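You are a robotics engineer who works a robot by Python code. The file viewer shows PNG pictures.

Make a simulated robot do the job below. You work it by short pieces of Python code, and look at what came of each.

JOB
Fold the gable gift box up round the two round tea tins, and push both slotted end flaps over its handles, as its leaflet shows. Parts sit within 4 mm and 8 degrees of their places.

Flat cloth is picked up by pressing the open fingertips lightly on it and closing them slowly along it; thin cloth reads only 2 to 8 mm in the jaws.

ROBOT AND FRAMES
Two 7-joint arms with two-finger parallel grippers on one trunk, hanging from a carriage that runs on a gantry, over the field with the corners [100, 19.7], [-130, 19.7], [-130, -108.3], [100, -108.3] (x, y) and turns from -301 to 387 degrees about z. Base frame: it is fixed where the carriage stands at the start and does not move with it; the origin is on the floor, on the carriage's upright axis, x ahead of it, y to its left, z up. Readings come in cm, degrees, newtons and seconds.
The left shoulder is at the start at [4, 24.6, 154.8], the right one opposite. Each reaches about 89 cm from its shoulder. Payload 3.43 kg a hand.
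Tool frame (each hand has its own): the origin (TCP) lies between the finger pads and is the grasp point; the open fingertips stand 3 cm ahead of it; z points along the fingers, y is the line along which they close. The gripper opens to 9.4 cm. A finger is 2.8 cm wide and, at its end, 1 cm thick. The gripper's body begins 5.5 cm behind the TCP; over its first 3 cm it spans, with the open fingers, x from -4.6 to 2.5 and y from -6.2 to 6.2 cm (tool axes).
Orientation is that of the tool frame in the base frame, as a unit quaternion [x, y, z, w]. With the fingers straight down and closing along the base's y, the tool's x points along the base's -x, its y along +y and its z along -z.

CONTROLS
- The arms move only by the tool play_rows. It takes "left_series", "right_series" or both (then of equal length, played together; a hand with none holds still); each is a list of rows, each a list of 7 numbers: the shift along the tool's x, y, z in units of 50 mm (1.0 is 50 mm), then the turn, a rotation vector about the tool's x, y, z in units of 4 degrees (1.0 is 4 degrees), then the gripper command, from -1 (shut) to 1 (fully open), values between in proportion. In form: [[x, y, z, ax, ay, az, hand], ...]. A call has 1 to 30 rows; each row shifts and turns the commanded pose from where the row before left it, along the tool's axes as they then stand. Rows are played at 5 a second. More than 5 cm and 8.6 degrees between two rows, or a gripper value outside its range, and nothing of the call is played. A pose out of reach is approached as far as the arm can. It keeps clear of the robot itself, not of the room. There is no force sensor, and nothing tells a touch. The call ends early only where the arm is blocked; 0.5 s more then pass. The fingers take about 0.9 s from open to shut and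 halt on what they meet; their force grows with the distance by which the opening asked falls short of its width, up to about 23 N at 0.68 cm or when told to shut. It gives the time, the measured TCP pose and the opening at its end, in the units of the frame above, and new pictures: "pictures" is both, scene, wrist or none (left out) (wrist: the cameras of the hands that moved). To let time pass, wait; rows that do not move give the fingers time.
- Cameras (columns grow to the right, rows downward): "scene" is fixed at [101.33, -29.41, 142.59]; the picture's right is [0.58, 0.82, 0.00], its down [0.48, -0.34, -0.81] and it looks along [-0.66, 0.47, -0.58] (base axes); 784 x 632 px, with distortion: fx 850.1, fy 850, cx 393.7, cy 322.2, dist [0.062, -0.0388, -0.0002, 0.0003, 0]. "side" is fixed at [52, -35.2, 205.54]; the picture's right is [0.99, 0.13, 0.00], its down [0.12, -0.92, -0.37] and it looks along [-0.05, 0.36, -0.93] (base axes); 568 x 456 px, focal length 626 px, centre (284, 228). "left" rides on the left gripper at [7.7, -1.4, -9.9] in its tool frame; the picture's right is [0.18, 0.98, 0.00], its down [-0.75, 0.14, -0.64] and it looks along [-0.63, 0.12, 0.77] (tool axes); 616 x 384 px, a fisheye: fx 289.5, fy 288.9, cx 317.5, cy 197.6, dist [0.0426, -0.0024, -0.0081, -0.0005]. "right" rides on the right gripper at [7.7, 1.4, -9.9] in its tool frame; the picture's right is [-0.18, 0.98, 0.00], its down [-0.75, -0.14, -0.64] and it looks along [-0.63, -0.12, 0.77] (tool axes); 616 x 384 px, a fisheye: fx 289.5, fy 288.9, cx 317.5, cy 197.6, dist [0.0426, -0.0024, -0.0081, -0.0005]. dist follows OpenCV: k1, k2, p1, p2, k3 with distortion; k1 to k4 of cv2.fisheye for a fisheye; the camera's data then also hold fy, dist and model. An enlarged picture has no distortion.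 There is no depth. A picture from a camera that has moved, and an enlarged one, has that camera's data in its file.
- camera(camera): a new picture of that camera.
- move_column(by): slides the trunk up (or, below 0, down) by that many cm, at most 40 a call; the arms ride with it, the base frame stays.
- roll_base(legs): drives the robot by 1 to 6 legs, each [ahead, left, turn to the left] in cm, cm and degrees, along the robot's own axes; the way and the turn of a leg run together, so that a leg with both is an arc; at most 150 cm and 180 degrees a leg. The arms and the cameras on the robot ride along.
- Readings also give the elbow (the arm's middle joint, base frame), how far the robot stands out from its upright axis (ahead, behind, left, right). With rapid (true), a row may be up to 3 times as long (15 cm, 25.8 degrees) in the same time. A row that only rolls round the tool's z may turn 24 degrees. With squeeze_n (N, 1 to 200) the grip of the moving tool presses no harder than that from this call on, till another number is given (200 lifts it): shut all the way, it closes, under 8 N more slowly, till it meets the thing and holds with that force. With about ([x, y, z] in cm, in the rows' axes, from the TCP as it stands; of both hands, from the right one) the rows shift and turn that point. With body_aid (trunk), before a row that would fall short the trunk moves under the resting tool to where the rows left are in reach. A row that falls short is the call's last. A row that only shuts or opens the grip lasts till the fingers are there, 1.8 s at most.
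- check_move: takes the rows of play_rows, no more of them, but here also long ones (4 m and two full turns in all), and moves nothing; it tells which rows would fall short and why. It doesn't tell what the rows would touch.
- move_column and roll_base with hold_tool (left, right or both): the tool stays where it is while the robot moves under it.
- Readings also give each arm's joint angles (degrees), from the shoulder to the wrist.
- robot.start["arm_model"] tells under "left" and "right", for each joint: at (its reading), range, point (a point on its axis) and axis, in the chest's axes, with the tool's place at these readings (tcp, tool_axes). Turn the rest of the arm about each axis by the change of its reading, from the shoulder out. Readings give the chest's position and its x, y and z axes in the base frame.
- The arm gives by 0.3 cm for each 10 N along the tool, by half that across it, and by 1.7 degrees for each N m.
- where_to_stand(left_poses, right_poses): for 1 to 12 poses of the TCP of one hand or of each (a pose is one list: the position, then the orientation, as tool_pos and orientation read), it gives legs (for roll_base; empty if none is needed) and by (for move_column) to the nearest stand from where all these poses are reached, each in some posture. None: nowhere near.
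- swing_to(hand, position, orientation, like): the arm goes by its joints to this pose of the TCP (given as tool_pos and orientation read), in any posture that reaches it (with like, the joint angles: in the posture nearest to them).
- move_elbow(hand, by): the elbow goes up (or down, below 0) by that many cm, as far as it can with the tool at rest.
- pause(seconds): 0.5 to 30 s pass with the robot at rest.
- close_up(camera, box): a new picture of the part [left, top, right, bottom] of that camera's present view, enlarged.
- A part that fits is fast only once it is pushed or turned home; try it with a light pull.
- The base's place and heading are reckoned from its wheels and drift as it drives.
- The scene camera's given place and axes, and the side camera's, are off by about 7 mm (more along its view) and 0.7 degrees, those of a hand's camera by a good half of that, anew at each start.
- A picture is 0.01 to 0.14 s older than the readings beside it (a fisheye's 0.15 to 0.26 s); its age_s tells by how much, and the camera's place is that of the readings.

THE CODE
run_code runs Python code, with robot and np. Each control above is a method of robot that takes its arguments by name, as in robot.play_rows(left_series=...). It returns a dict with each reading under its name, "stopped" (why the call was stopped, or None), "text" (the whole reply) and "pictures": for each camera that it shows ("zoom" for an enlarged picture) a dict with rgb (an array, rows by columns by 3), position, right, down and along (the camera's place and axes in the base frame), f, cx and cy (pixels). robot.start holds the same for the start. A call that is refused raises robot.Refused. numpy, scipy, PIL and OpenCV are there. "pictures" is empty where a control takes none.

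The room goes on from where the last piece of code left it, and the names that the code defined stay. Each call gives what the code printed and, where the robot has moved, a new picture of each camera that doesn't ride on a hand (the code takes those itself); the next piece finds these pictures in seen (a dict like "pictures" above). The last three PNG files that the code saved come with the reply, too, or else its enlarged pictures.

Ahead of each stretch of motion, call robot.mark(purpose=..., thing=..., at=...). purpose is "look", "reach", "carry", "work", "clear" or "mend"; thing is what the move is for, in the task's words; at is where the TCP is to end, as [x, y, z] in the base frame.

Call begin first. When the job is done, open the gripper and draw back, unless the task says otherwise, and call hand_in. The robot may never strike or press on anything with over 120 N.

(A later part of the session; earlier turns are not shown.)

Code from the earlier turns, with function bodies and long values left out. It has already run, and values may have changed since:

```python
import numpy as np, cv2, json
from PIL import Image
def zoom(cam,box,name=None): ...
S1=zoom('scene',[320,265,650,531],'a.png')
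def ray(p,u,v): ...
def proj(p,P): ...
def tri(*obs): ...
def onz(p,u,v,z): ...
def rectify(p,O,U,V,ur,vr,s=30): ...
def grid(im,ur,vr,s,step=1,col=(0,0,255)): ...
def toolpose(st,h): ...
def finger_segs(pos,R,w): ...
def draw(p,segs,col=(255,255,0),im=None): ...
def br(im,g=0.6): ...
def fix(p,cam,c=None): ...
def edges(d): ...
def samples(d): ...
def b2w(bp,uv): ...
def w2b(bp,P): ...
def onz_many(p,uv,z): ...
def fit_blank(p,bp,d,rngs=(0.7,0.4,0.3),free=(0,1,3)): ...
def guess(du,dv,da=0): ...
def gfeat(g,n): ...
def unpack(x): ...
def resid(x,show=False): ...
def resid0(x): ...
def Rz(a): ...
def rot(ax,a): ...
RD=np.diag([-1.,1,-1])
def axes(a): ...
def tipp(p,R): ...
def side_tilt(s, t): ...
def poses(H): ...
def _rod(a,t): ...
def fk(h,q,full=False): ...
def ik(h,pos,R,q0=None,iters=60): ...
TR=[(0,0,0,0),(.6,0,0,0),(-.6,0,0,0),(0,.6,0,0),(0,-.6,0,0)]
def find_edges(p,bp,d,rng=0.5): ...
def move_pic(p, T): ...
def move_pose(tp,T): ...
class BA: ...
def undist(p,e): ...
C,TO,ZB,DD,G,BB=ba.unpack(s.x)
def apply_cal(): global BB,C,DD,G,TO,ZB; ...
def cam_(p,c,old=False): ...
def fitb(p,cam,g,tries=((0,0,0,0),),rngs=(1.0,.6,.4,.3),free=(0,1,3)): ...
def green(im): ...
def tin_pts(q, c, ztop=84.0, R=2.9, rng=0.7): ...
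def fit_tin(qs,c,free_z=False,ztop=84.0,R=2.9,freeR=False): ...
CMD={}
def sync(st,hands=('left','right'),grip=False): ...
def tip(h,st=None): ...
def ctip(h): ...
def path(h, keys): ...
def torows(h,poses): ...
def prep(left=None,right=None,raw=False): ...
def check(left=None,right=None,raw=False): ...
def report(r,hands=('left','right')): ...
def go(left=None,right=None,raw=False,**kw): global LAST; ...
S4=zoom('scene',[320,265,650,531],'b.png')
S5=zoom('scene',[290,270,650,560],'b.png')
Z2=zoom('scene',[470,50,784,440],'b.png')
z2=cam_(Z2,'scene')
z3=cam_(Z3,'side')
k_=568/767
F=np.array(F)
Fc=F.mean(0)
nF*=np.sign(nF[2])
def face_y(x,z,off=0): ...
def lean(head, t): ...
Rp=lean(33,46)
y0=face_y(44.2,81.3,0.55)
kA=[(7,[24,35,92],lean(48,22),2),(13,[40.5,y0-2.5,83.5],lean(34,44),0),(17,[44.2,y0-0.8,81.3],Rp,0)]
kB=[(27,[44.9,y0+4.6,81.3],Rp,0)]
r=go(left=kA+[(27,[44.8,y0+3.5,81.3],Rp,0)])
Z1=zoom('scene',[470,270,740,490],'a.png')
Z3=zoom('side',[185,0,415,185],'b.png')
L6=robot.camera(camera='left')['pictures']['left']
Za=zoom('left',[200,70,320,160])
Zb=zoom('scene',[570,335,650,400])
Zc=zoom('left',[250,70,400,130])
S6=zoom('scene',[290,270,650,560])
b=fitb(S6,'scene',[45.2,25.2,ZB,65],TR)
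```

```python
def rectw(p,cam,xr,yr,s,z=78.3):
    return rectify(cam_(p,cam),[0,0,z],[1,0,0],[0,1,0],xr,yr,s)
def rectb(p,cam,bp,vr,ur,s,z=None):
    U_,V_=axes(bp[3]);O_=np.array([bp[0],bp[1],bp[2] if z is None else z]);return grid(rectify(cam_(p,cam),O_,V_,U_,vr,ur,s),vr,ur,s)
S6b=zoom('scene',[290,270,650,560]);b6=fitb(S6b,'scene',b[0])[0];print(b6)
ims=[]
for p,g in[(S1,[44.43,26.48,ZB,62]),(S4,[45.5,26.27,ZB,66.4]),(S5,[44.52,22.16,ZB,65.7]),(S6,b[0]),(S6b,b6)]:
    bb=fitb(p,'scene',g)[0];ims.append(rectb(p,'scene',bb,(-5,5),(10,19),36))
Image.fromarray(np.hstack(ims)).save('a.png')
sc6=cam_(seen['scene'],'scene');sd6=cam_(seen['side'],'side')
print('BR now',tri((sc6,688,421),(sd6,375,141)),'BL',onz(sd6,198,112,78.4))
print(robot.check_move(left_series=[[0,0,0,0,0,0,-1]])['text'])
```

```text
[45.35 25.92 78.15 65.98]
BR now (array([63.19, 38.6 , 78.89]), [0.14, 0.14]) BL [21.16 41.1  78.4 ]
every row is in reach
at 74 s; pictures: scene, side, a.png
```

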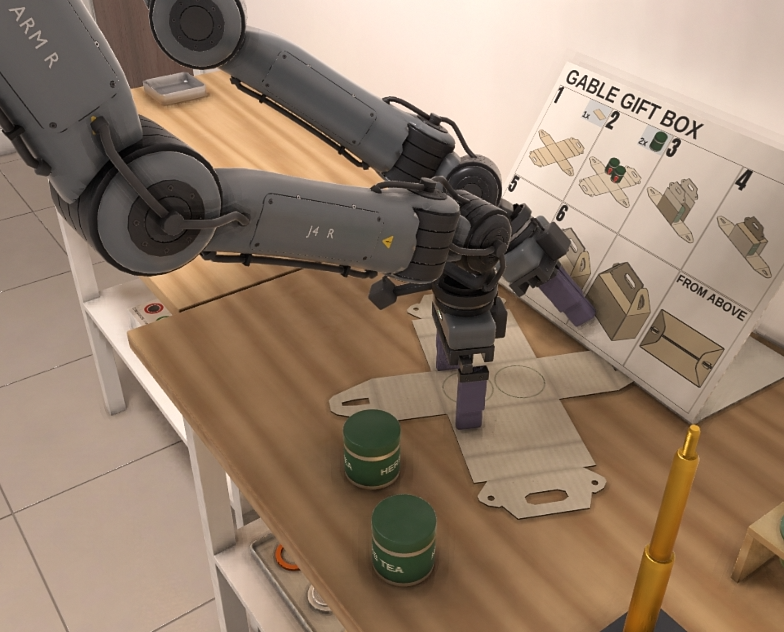

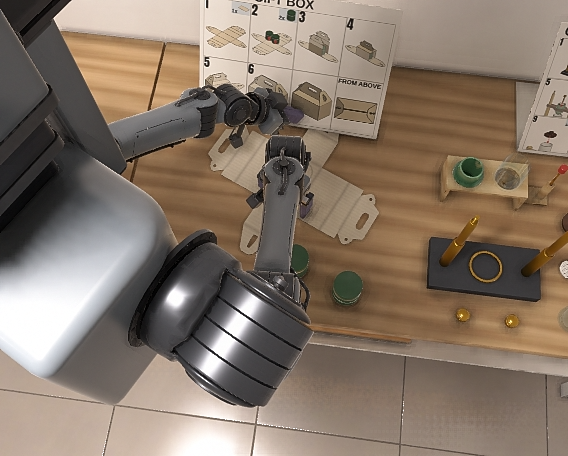

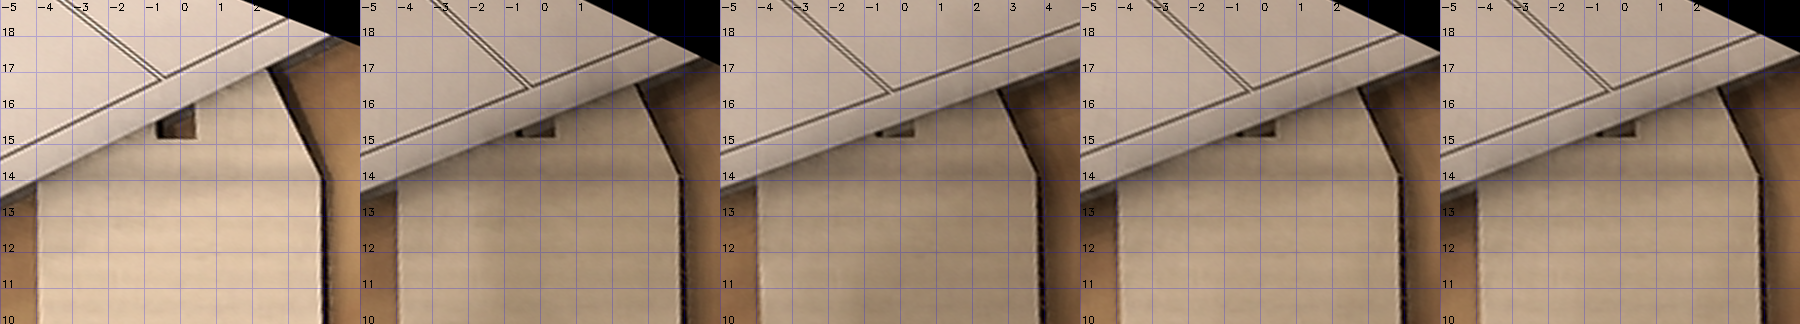

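```python
bq=b6.copy();Ub,Vb=axes(bq[3]);Ob=bq[:3].copy()
def bpt(u,v,z,bp=None):
    bp=bq if bp is None else bp;U_,V_=axes(bp[3]);return np.array([bp[0],bp[1],0])+u*U_+v*V_+[0,0,z]
robot.mark(purpose='mend',thing='gift box blank',at=list(bpt(-8.8,0,81)))
c=ctip('right')
r=go(right=[(2,[c[0],c[1],79.0],None,None),(6,bpt(-8.8,0,79.0),Rz(bq[3])@RD,None)])
report(r,['left']);ST7=r
R7=zoom('right',[120,40,520,300],'a.png');S7=zoom('scene',[290,270,650,560],'b.png')
b=fitb(S7,'scene',bq);print(b[0],len(b[1]),b[2])
b=fitb(R7,'right',bq,free=(0,1,2,3));print(b[0],len(b[1]),b[2])
```

```text
t 76.4 stopped None chest [22.71, -16.18, 146.8]
right tip [41.9  18.02 78.99] err [ 0.13  0.13 -0.01] rot err [ 0.16 -0.03  0.03] w 9.4 q [7.2, -4.4, -33.3, 65.9, -0.7, -74.1, 31.2]
t 76.4 stopped None chest [22.71, -16.18, 146.8]
left tip [44.92 41.24 81.47] err [ 0.11 -0.06  0.17] rot err [-0.1  -0.32 -0.14] w 0.0 q [18.4, -8.2, 1.3, 43.0, -15.2, -20.1, -21.0]
[45.45 26.01 78.15 66.23] 153 0.018929605173237718
[45.43 25.78 78.33 65.93] 67 0.01673675182676071
at 77 s; pictures: scene, side, a.png, b.png
```

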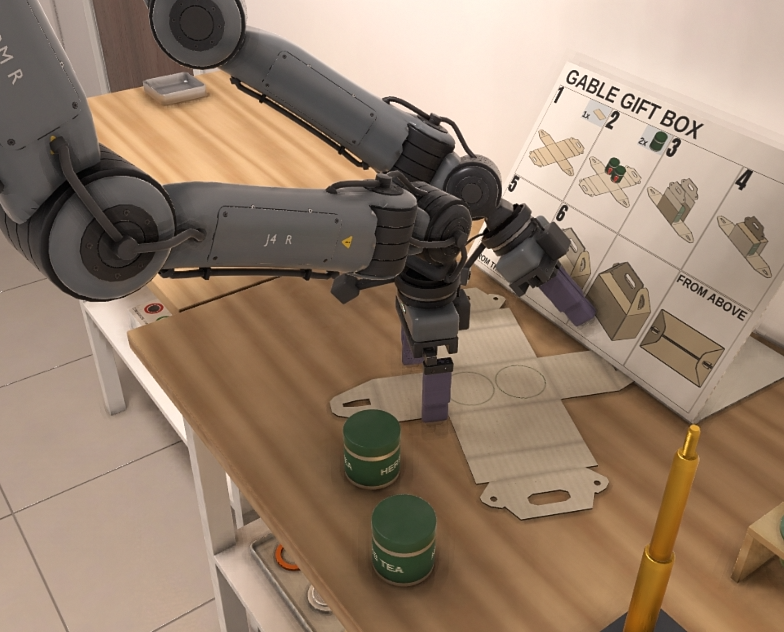

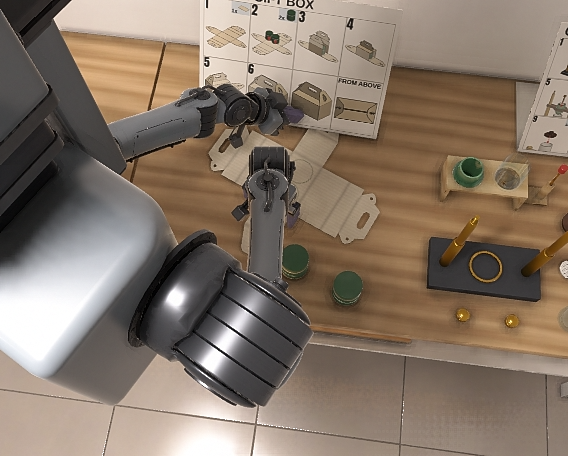

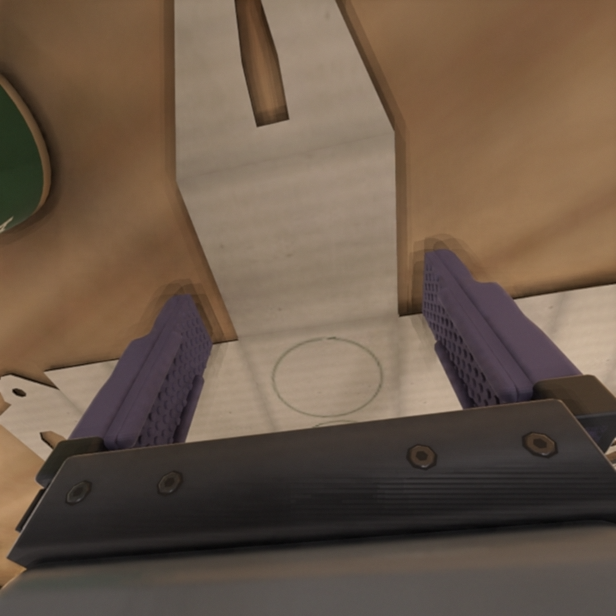

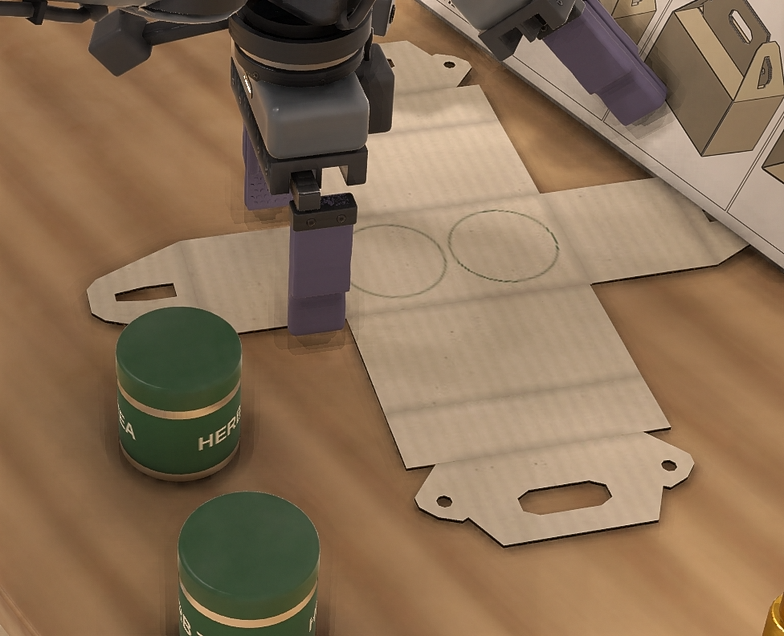

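```python
c=ctip('right')
r=go(right=[(3,[c[0],c[1],77.88],None,9.4),(5,None,None,8.2),(9,None,None,6.5),(12,None,None,6.5)])
R8=zoom('right',[150,80,490,280],'a.png');S8=zoom('scene',[380,350,500,447],'b.png')
```

```text
t 83.3 stopped None chest [22.72, -16.19, 146.8]
right tip [41.95 18.05 77.98] err [0.17 0.17 0.1 ] rot err [ 0.06 -0.1   0.35] w 7.56 q [8.0, -4.9, -32.9, 63.0, -1.0, -72.4, 30.8]
at 84 s; pictures: scene, side, a.png, b.png
```

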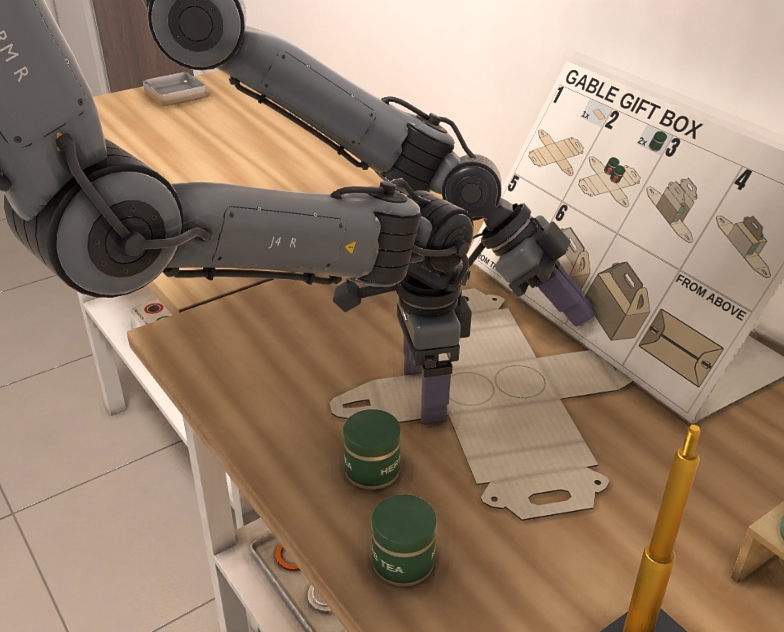

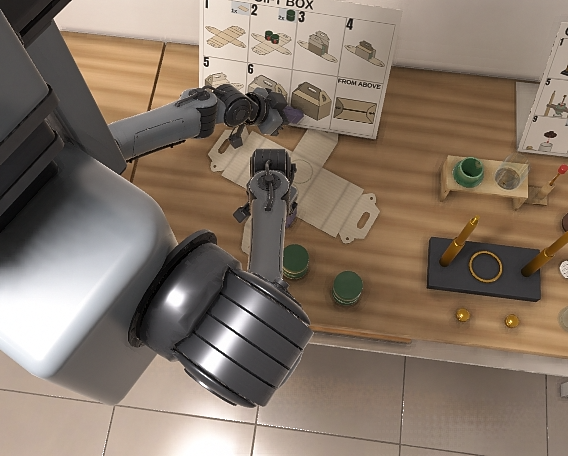

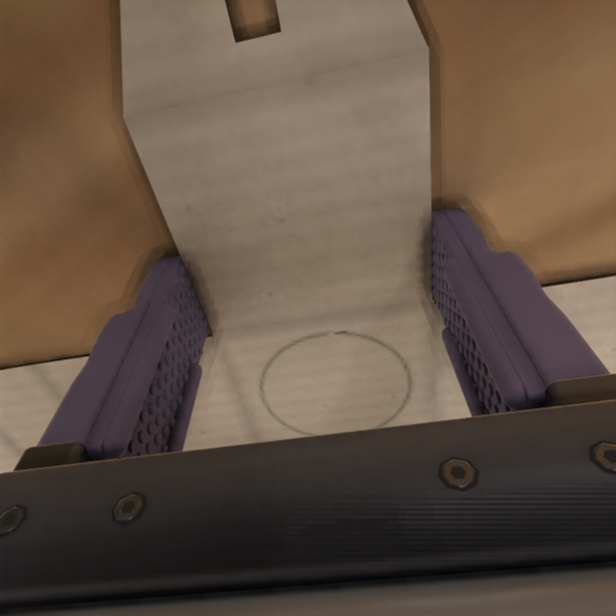

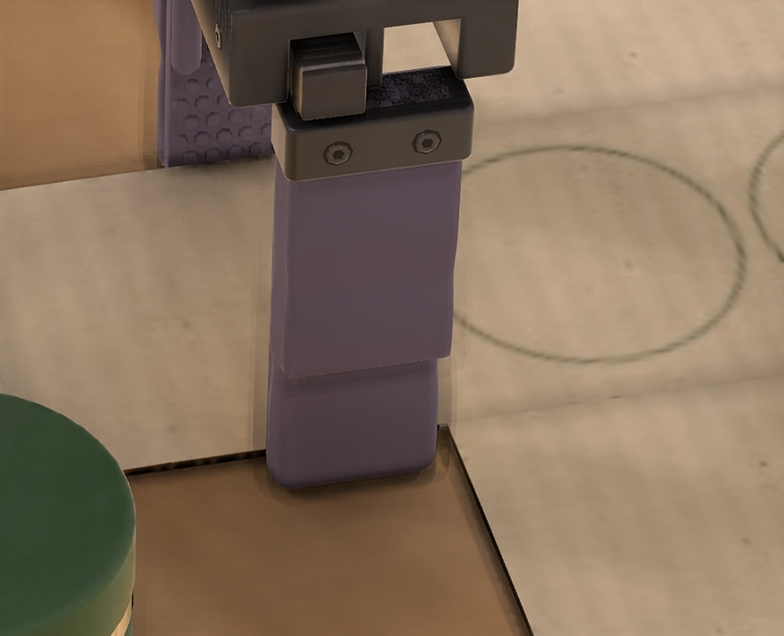

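```python
c=ctip('right');dp=-axes(70)[0]
robot.mark(purpose='mend',thing='gift box blank',at=list(c+5.5*dp+[0,0,3]))
r=go(right=[(10,c+2.0*dp+[0,0,.04],None,None)]);report(r,['left'])
S9=zoom('scene',[290,270,650,560],'b.png');R9=zoom('right',[150,80,490,280],'a.png')
b=fitb(S9,'scene',[45.2,25.2,ZB,66],TR);print(b[0],len(b[1]),b[2])
Image.fromarray(rectb(S9,'scene',b[0],(-6,6),(9,21),40)).save('c.png')
```

```text
t 85.9 stopped None chest [22.6, -16.11, 146.91]
right tip [41.36 17.32 78.33] err [0.26 1.22 0.41] rot err [ 1.84 -0.31 -0.32] w 7.56 q [5.4, -3.2, -34.9, 67.4, 0.6, -71.9, 31.7]
t 85.9 stopped None chest [22.6, -16.11, 146.91]
left tip [44.63 40.59 81.31] err [-0.17 -0.68  0.03] rot err [-0.61  0.22 -0.54] w 0.0 q [17.2, -8.3, 1.1, 44.9, -15.5, -21.5, -20.8]
[44.91 25.28 78.15 65.59] 143 0.029375654987410016
at 86 s; pictures: scene, side, b.png, a.png, c.png
```

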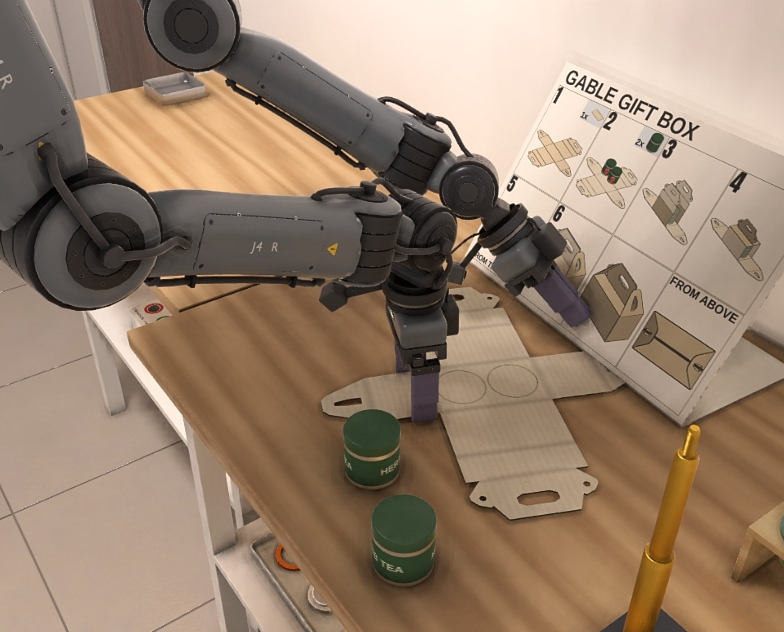

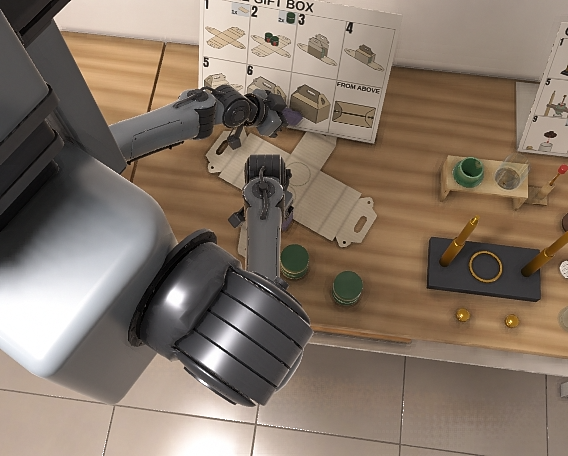

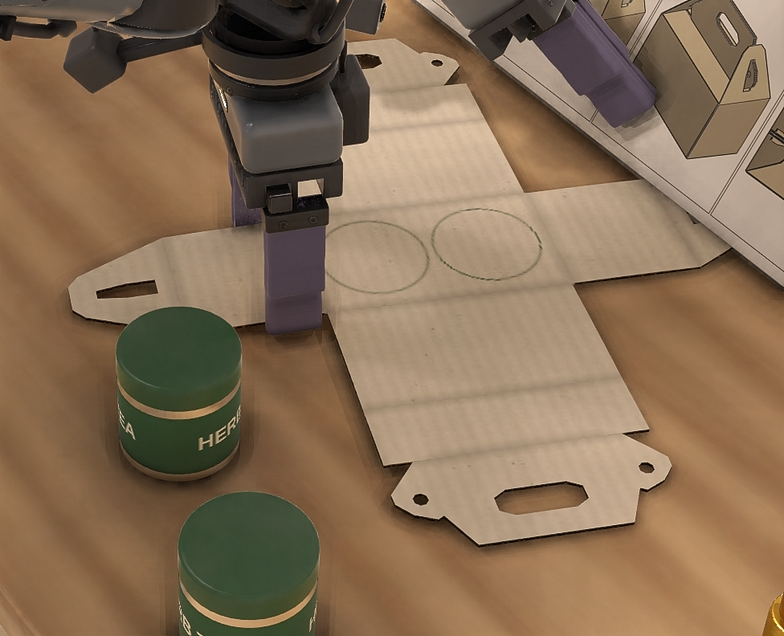

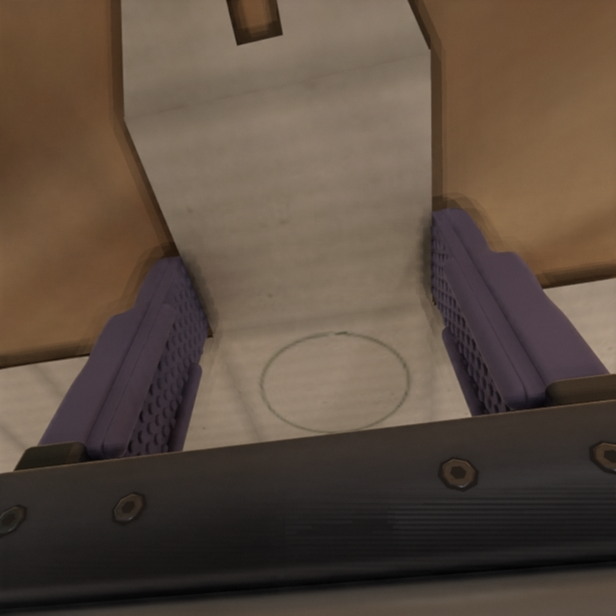

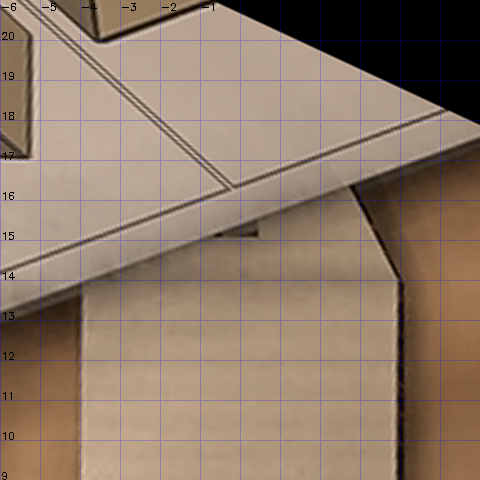

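```python
def junction(p):
    q=cam_(p,'scene');return q
J0=zoom('scene',[560,335,640,400]);La=zoom('left',[200,70,320,160])
LAST=robot.pause(seconds=8);report(LAST)
J1=zoom('scene',[560,335,640,400]);Lb=zoom('left',[200,70,320,160])
Image.fromarray(np.hstack([J0['rgb'],J1['rgb']])).save('a.png');Image.fromarray(br(np.hstack([La['rgb'],Lb['rgb']]))).save('b.png')
```

```text
t 96.4 stopped None chest [22.6, -16.14, 146.91]
left tip [44.64 40.59 81.33] err [-0.17 -0.68  0.04] rot err [-0.58 -0.04 -0.44] w 0.0 q [17.2, -8.3, 1.2, 44.8, -15.6, -21.4, -20.8]
right tip [41.32 16.96 78.28] err [0.22 0.88 0.36] rot err [ 1.49 -0.4  -0.32] w 7.56 q [5.3, -3.2, -34.9, 67.4, 0.5, -72.1, 31.7]
at 97 s; pictures: scene, side, a.png, b.png
```

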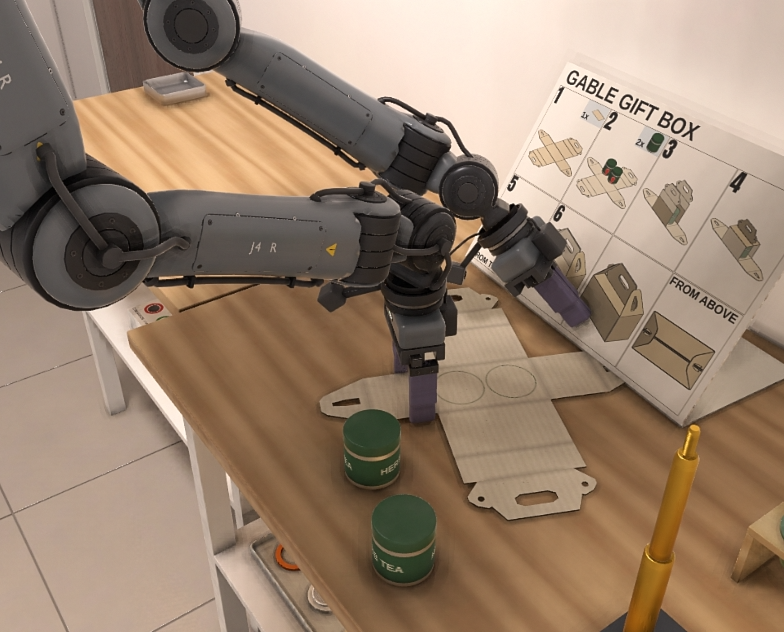

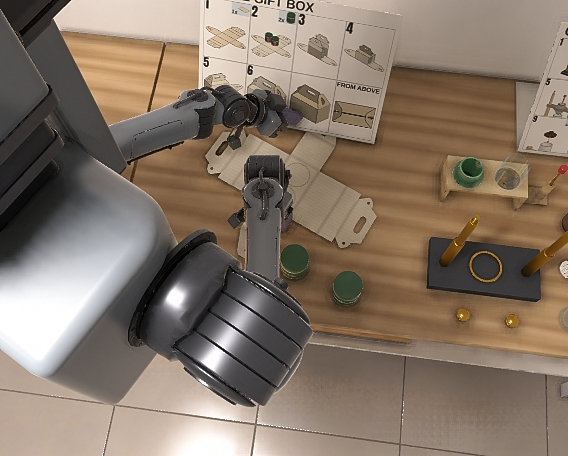

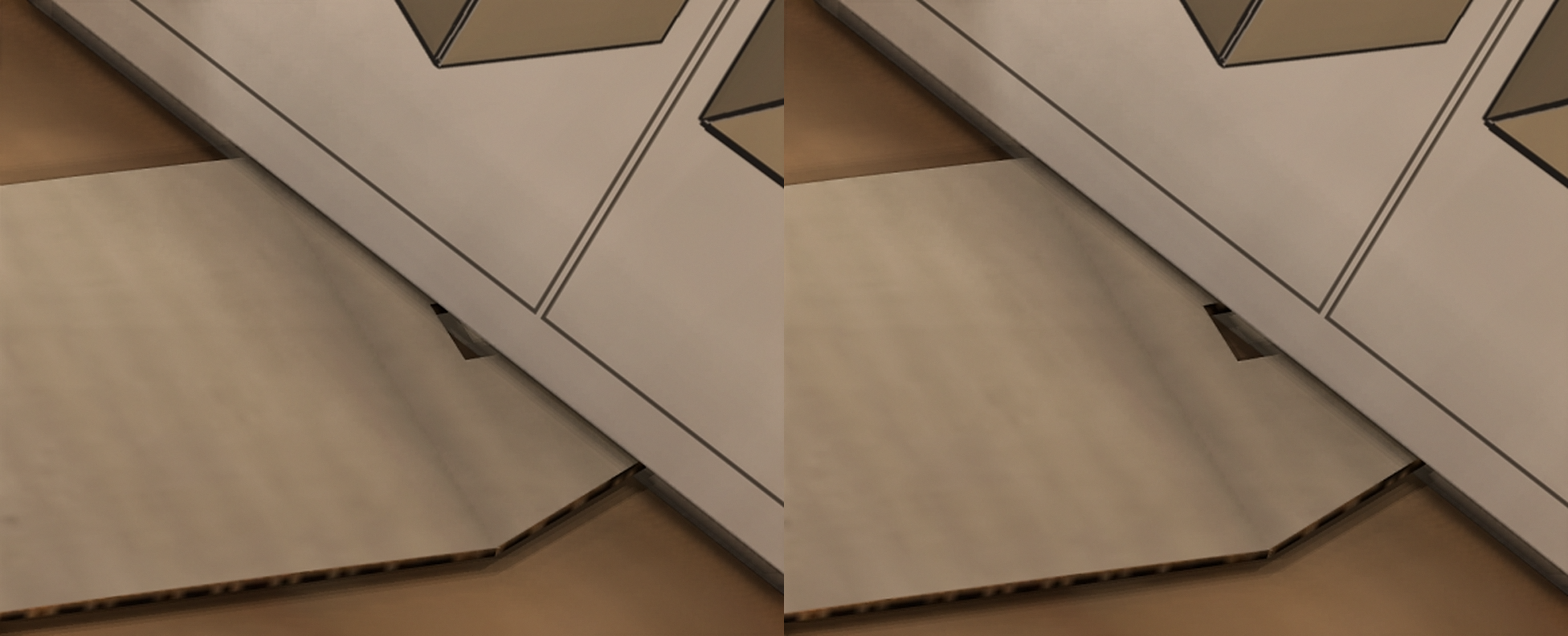

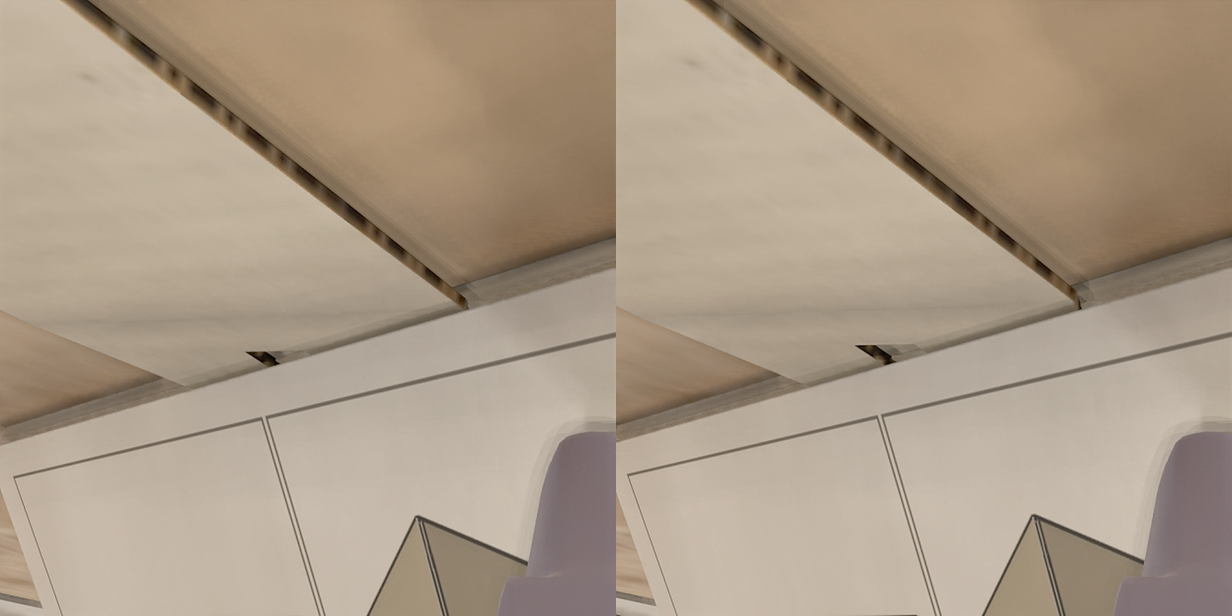

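```python
def slow(d,n=30,h='right',dz=0):
    p,R,w=CMD[h];return go(**{h:[(p+d*(i+1)/n+[0,0,dz*(i+1)/n],R,w) for i in range(n)]},raw=True)
r=slow(1.0*dp);report(r,['left'])
J2=zoom('scene',[560,335,640,400]);R10=zoom('right',[150,80,490,280])
r=slow(0.4*dp);report(r,['left'])
J3=zoom('scene',[560,335,640,400]);R11=zoom('right',[150,80,490,280])
Image.fromarray(np.hstack([J2['rgb'],J3['rgb']])).save('a.png');Image.fromarray(br(np.hstack([R9['rgb'],R11['rgb']]))).save('b.png')
```

```text
t 104.6 stopped None chest [22.61, -16.11, 146.91]
right tip [41.16 16.62 78.38] err [0.4  1.45 0.46] rot err [ 2.16 -0.38 -0.22] w 7.56 q [4.1, -2.5, -35.6, 69.2, 1.0, -71.9, 31.9]
t 104.6 stopped None chest [22.61, -16.11, 146.91]
left tip [44.78 40.42 81.35] err [-0.03 -0.83  0.07] rot err [-0.88  0.03 -0.68] w 0.0 q [17.0, -8.3, 1.2, 45.2, -15.7, -21.8, -20.7]
t 110.8 stopped None chest [22.6, -16.12, 146.91]
right tip [41.11 16.3  78.33] err [0.5  1.51 0.41] rot err [ 2.19 -0.22 -0.16] w 7.55 q [3.7, -2.2, -35.7, 69.7, 1.1, -71.9, 31.9]
t 110.8 stopped None chest [22.6, -16.12, 146.91]
left tip [44.66 40.45 81.3 ] err [-0.15 -0.8   0.02] rot err [-0.84  0.04 -0.78] w 0.0 q [16.9, -8.3, 1.2, 45.4, -15.8, -21.9, -20.7]
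at 111 s; pictures: scene, side, a.png, b.png
```

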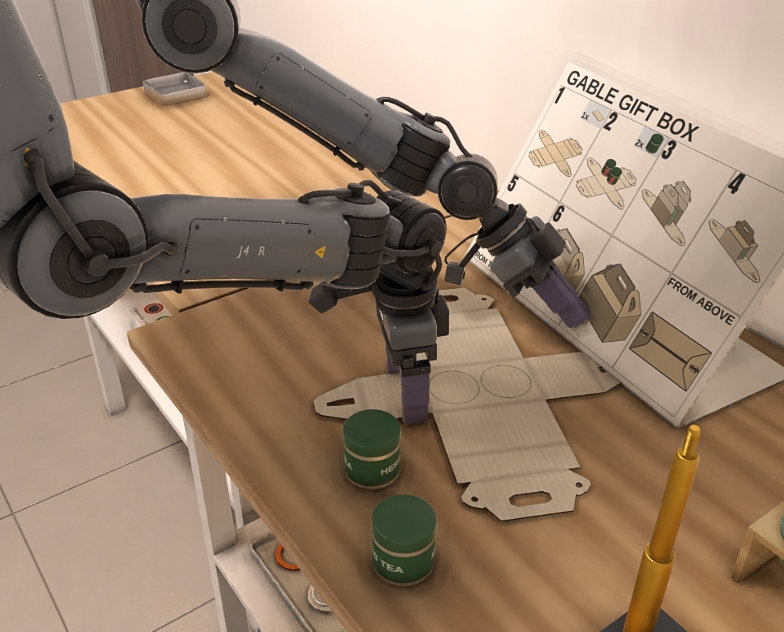

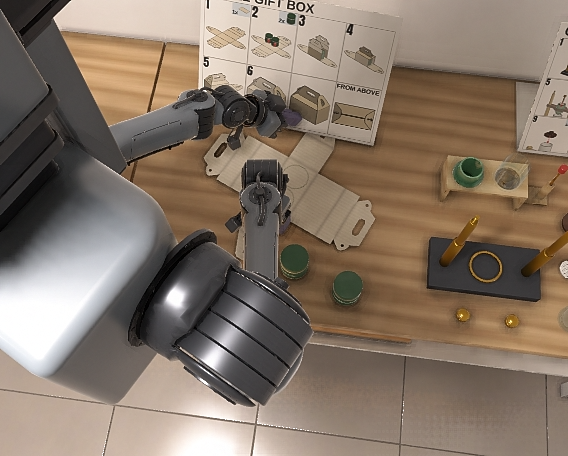

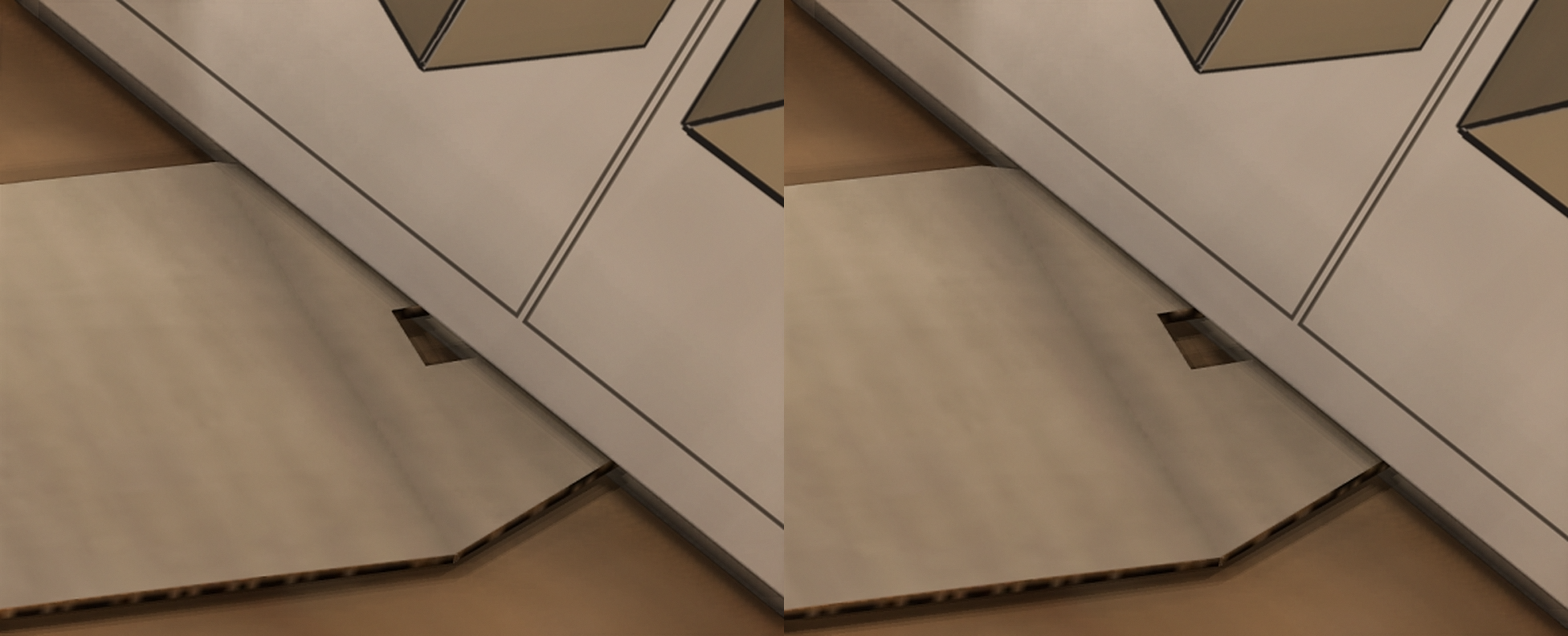

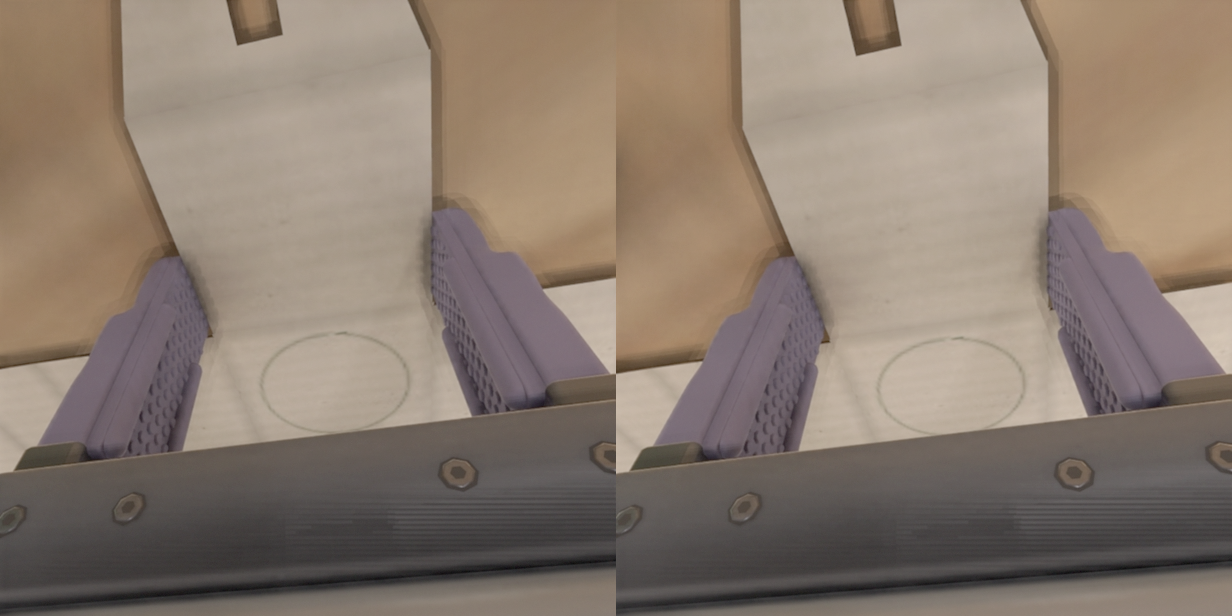

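```python
def defl(): return -(toolpose(LAST,'right')[0]-CMD['right'][0])@dp
import io,contextlib
def quiet(f,*a,**k):
    with contextlib.redirect_stdout(io.StringIO()): return f(*a,**k)
for i in range(7):
    d=float(np.clip(0.33+0.7*(1.55-defl()),0.05,0.8))
    r=quiet(slow,-dp*d,h='left') if i<2 else quiet(slow,dp*d)
    print(i,round(d,2),r['stopped'],'defl',round(defl(),2),tip('right'),tip('left'),r['right_gripper_width'])
    if r['stopped'] or r['right_gripper_width']<7.3 or defl()<0.8: break
J4=zoom('scene',[555,335,645,408],'a.png');R12=zoom('right',[150,80,490,280],'b.png')
```

```text
0 0.31 None defl 1.41 [40.95 16.17 78.35] [44.87 40.56 81.33] 7.55
1 0.43 None defl 1.47 [40.99 16.23 78.37] [45.05 40.8  81.21] 7.56
2 0.39 None defl 1.54 [40.9  15.93 78.42] [45.08 40.82 81.21] 7.56
3 0.33 None defl 1.58 [40.74 15.68 78.34] [45.12 40.83 81.21] 7.56
4 0.31 None defl 1.71 [40.76 15.48 78.36] [45.2  40.9  81.26] 7.57
5 0.22 None defl 1.49 [40.46 15.11 78.26] [45.22 40.91 81.27] 7.59
6 0.37 None defl 1.66 [40.28 14.96 78.32] [45.26 40.92 81.27] 7.59
at 156 s; pictures: scene, side, a.png, b.png
```

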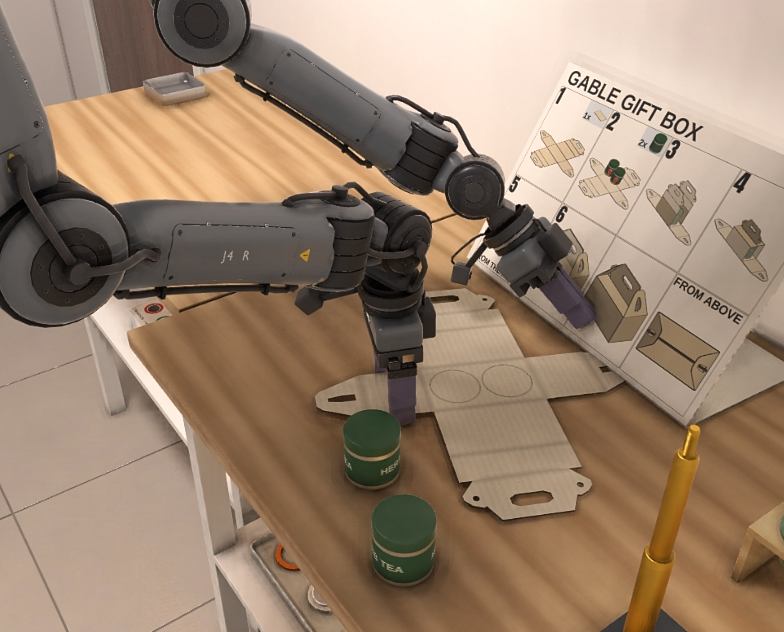

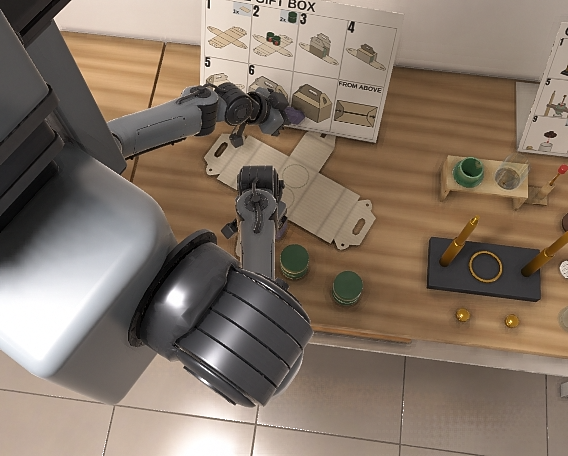

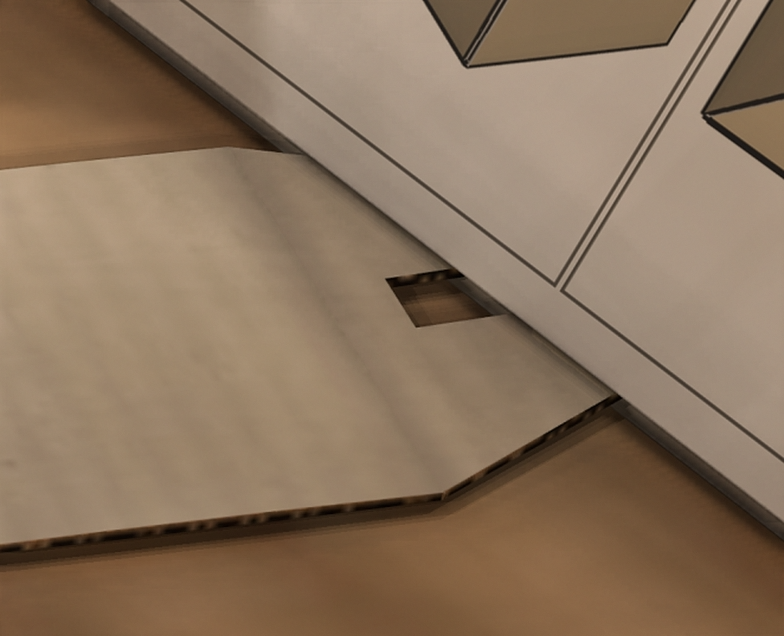

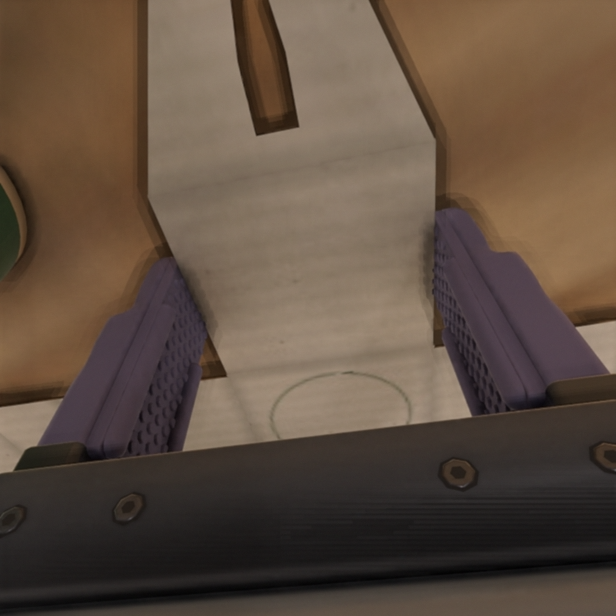

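```python
J5=zoom('scene',[555,335,645,408]);La=zoom('left',[200,70,320,160]);R13=zoom('right',[150,80,490,280])
LAST=robot.pause(seconds=6);report(LAST)
J6=zoom('scene',[555,335,645,408]);Lb=zoom('left',[200,70,320,160]);R14=zoom('right',[150,80,490,280])
Image.fromarray(np.hstack([J5['rgb'],J6['rgb']])).save('a.png');Image.fromarray(br(np.hstack([La['rgb'],Lb['rgb']]))).save('b.png')
Image.fromarray(br(np.hstack([R13['rgb'],R14['rgb']]))).save('c.png')
```

```text
t 164.4 stopped None chest [22.67, -16.02, 146.81]
left tip [45.35 40.96 81.35] err [ 0.27 -0.96  0.07] rot err [-1.18 -0.12 -1.1 ] w 0.0 q [19.4, -8.1, 1.3, 41.7, -16.3, -20.8, -20.6]
right tip [40.4  14.73 78.28] err [0.34 1.47 0.36] rot err [ 1.94 -0.25 -0.06] w 7.58 q [1.8, -1.2, -36.7, 72.1, 1.7, -72.3, 32.1]
at 164 s; pictures: scene, side, a.png, b.png, c.png
```

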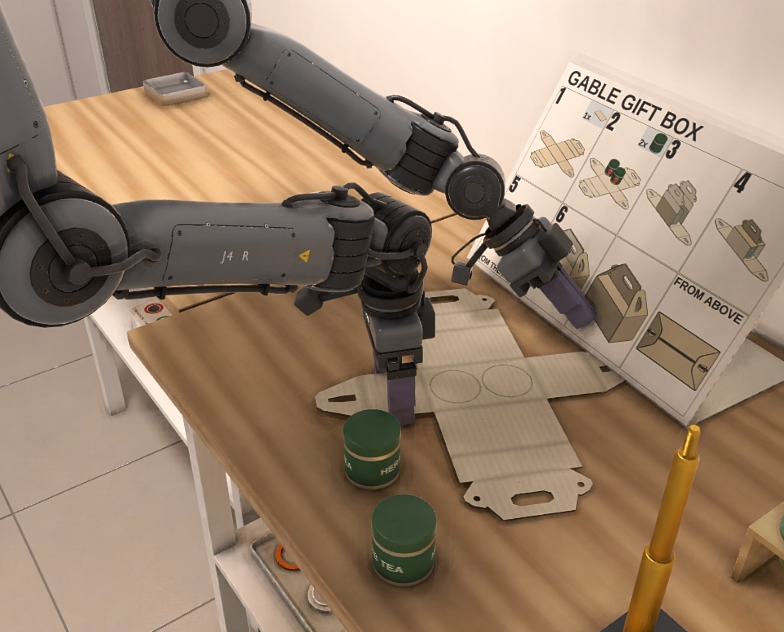

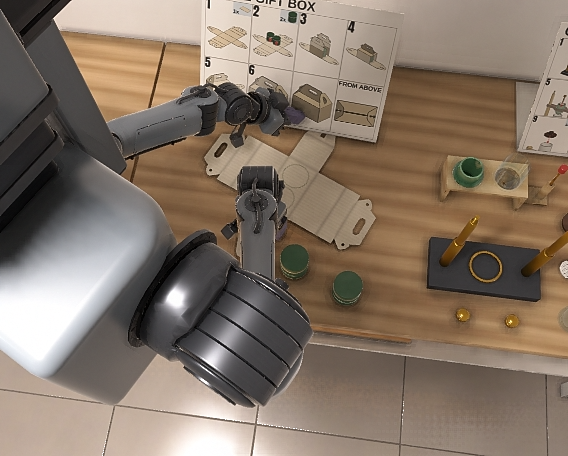

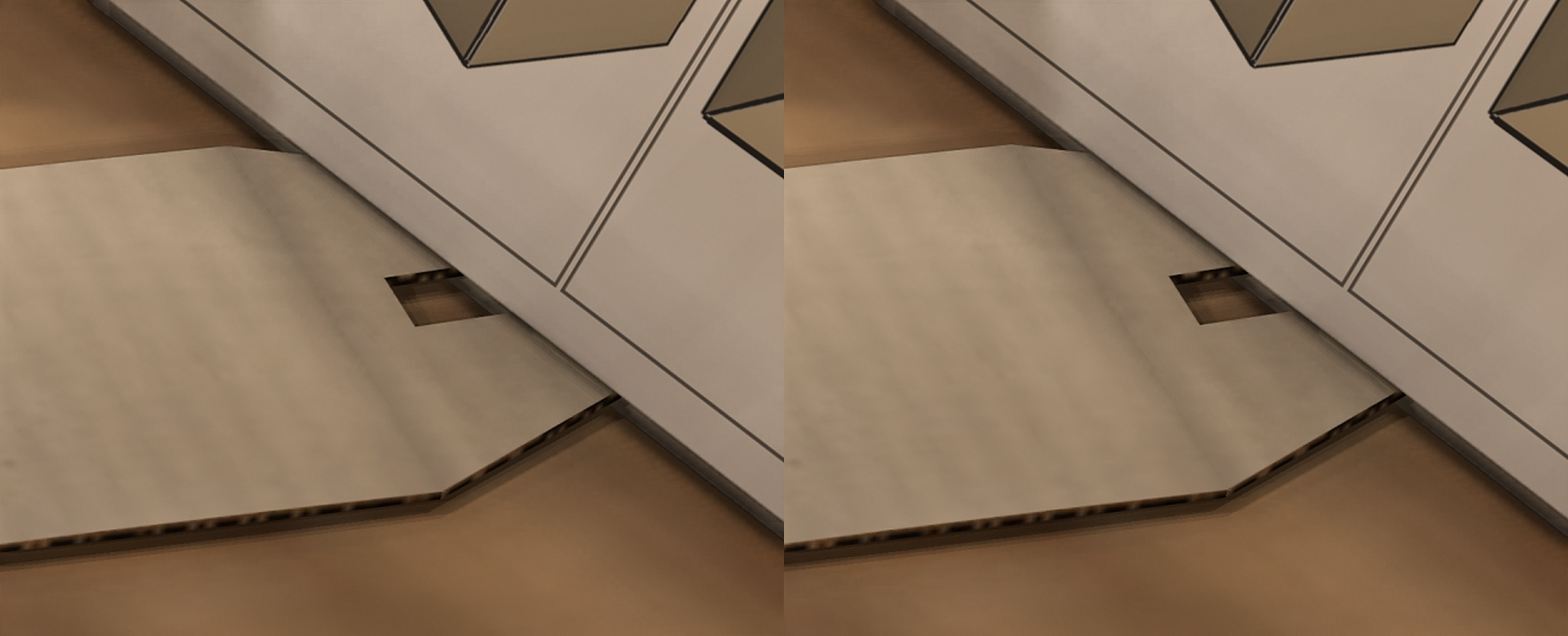

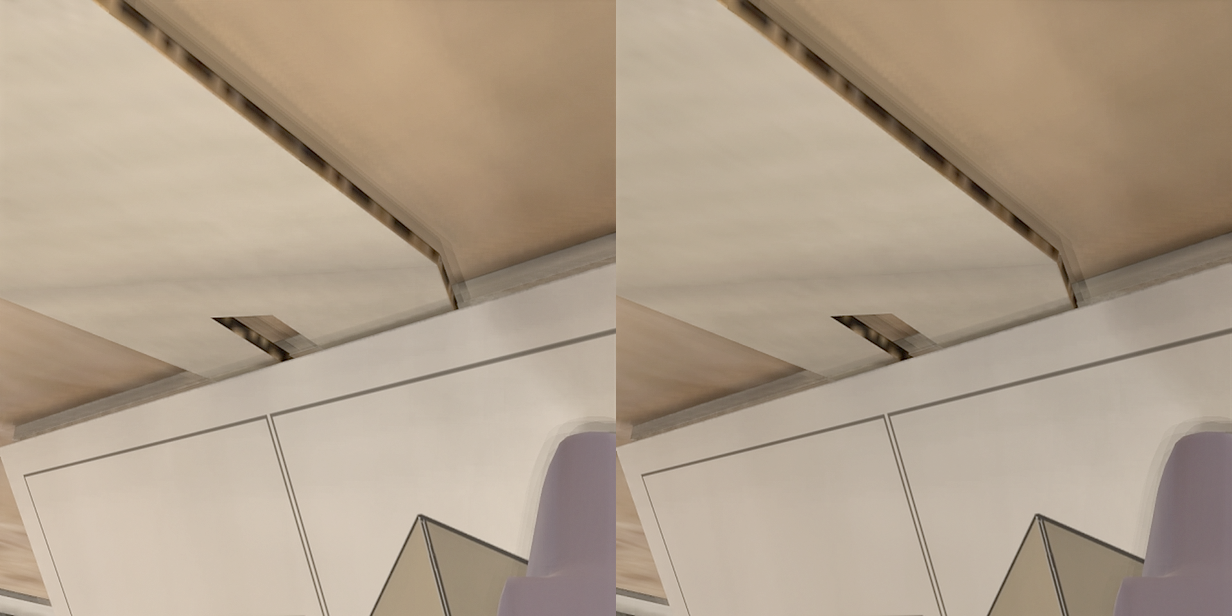

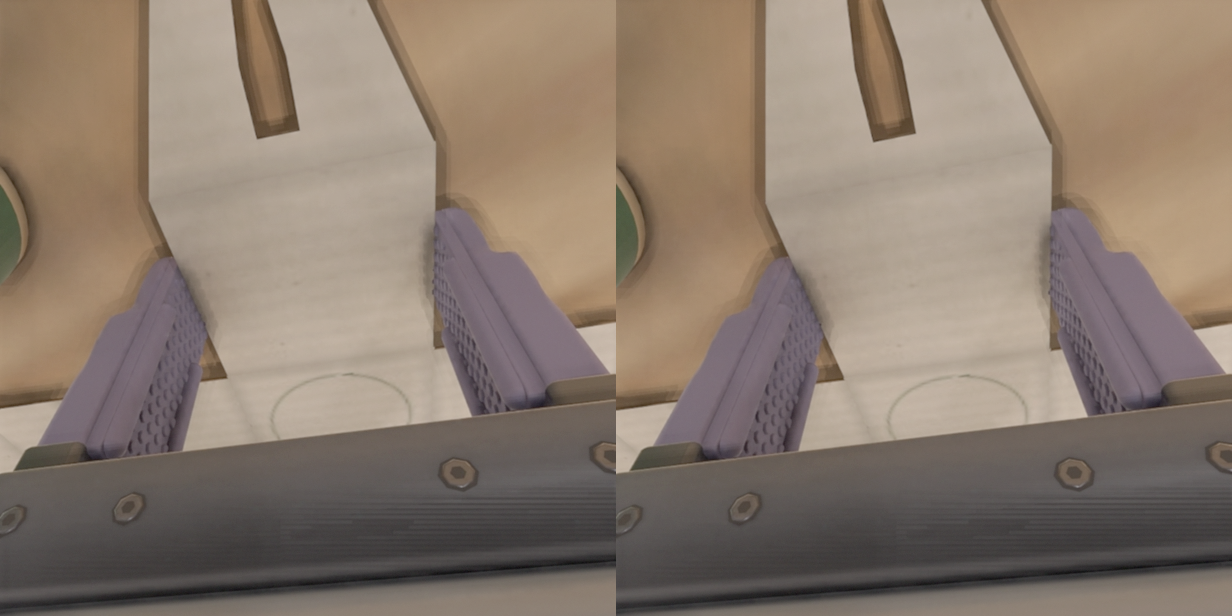

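```python
def state(tag=''):
    global bq
    S=zoom('scene',[290,270,650,560]);b=fitb(S,'scene',np.r_[bq[:2],ZB+.15,bq[3]],TR+[(0,0,0,3),(1,0,0,3),(-1,0,0,-3),(1.6,-.5,0,5),(-1.6,.5,0,-5)]);bq=b[0]
    print(tag,'blank',bq,len(b[1]),round(b[2],3),'grip at',w2b(bq,tip('right'))[0])
    return S
bq=np.array([44.5,24.6,ZB,65.6]);S=state()
J=bpt(17.3,-0.4,78.2);print(J,w2b(bq,[48.32,6.35,0]))
def wig(angs,pull=0.0):
    p,R,w=CMD['right'];out=[];n=len(angs);ub=R[:,0]*[1,1,0];ub/=np.linalg.norm(ub)
    for i,a in enumerate(angs):
        Q=Rz(a);out.append((J+Q@(p+ub*pull*(i+1)/n-J),Q@R,w))
    return go(right=out,raw=True)
im0=rectb(S,'scene',bq,(-7,7),(11,22),40)
r=wig([0.6,1.8,3.2,4.4,5.0],pull=-0.25);report(r,['left'])
S=state();Image.fromarray(np.hstack([im0,rectb(S,'scene',bq,(-7,7),(11,22),40)])).save('a.png')
J7=zoom('scene',[555,335,645,408],'b.png')
```

```text
blank [44.7  24.56 78.3  66.04] 151 0.047 grip at [-10.72   0.06]
[51.36 40.53 78.2 ] [[-15.17  10.7 ]]
t 169.6 stopped None chest [22.68, -15.99, 146.81]
right tip [42.68 14.2  78.36] err [0.11 1.57 0.44] rot err [ 2.1  -0.19 -0.11] w 7.59 q [1.0, 0.7, -33.9, 74.1, -2.4, -72.5, 28.2]
t 169.6 stopped None chest [22.68, -15.99, 146.81]
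left tip [45.43 41.2  81.31] err [ 0.35 -0.72  0.02] rot err [-0.97 -0.32 -1.15] w 0.0 q [20.0, -8.1, 1.4, 40.8, -16.3, -20.4, -20.7]
 blank [46.13 24.36 78.3  70.75] 130 0.037 grip at [-10.73   0.09]
at 172 s; pictures: scene, side, a.png, b.png
```

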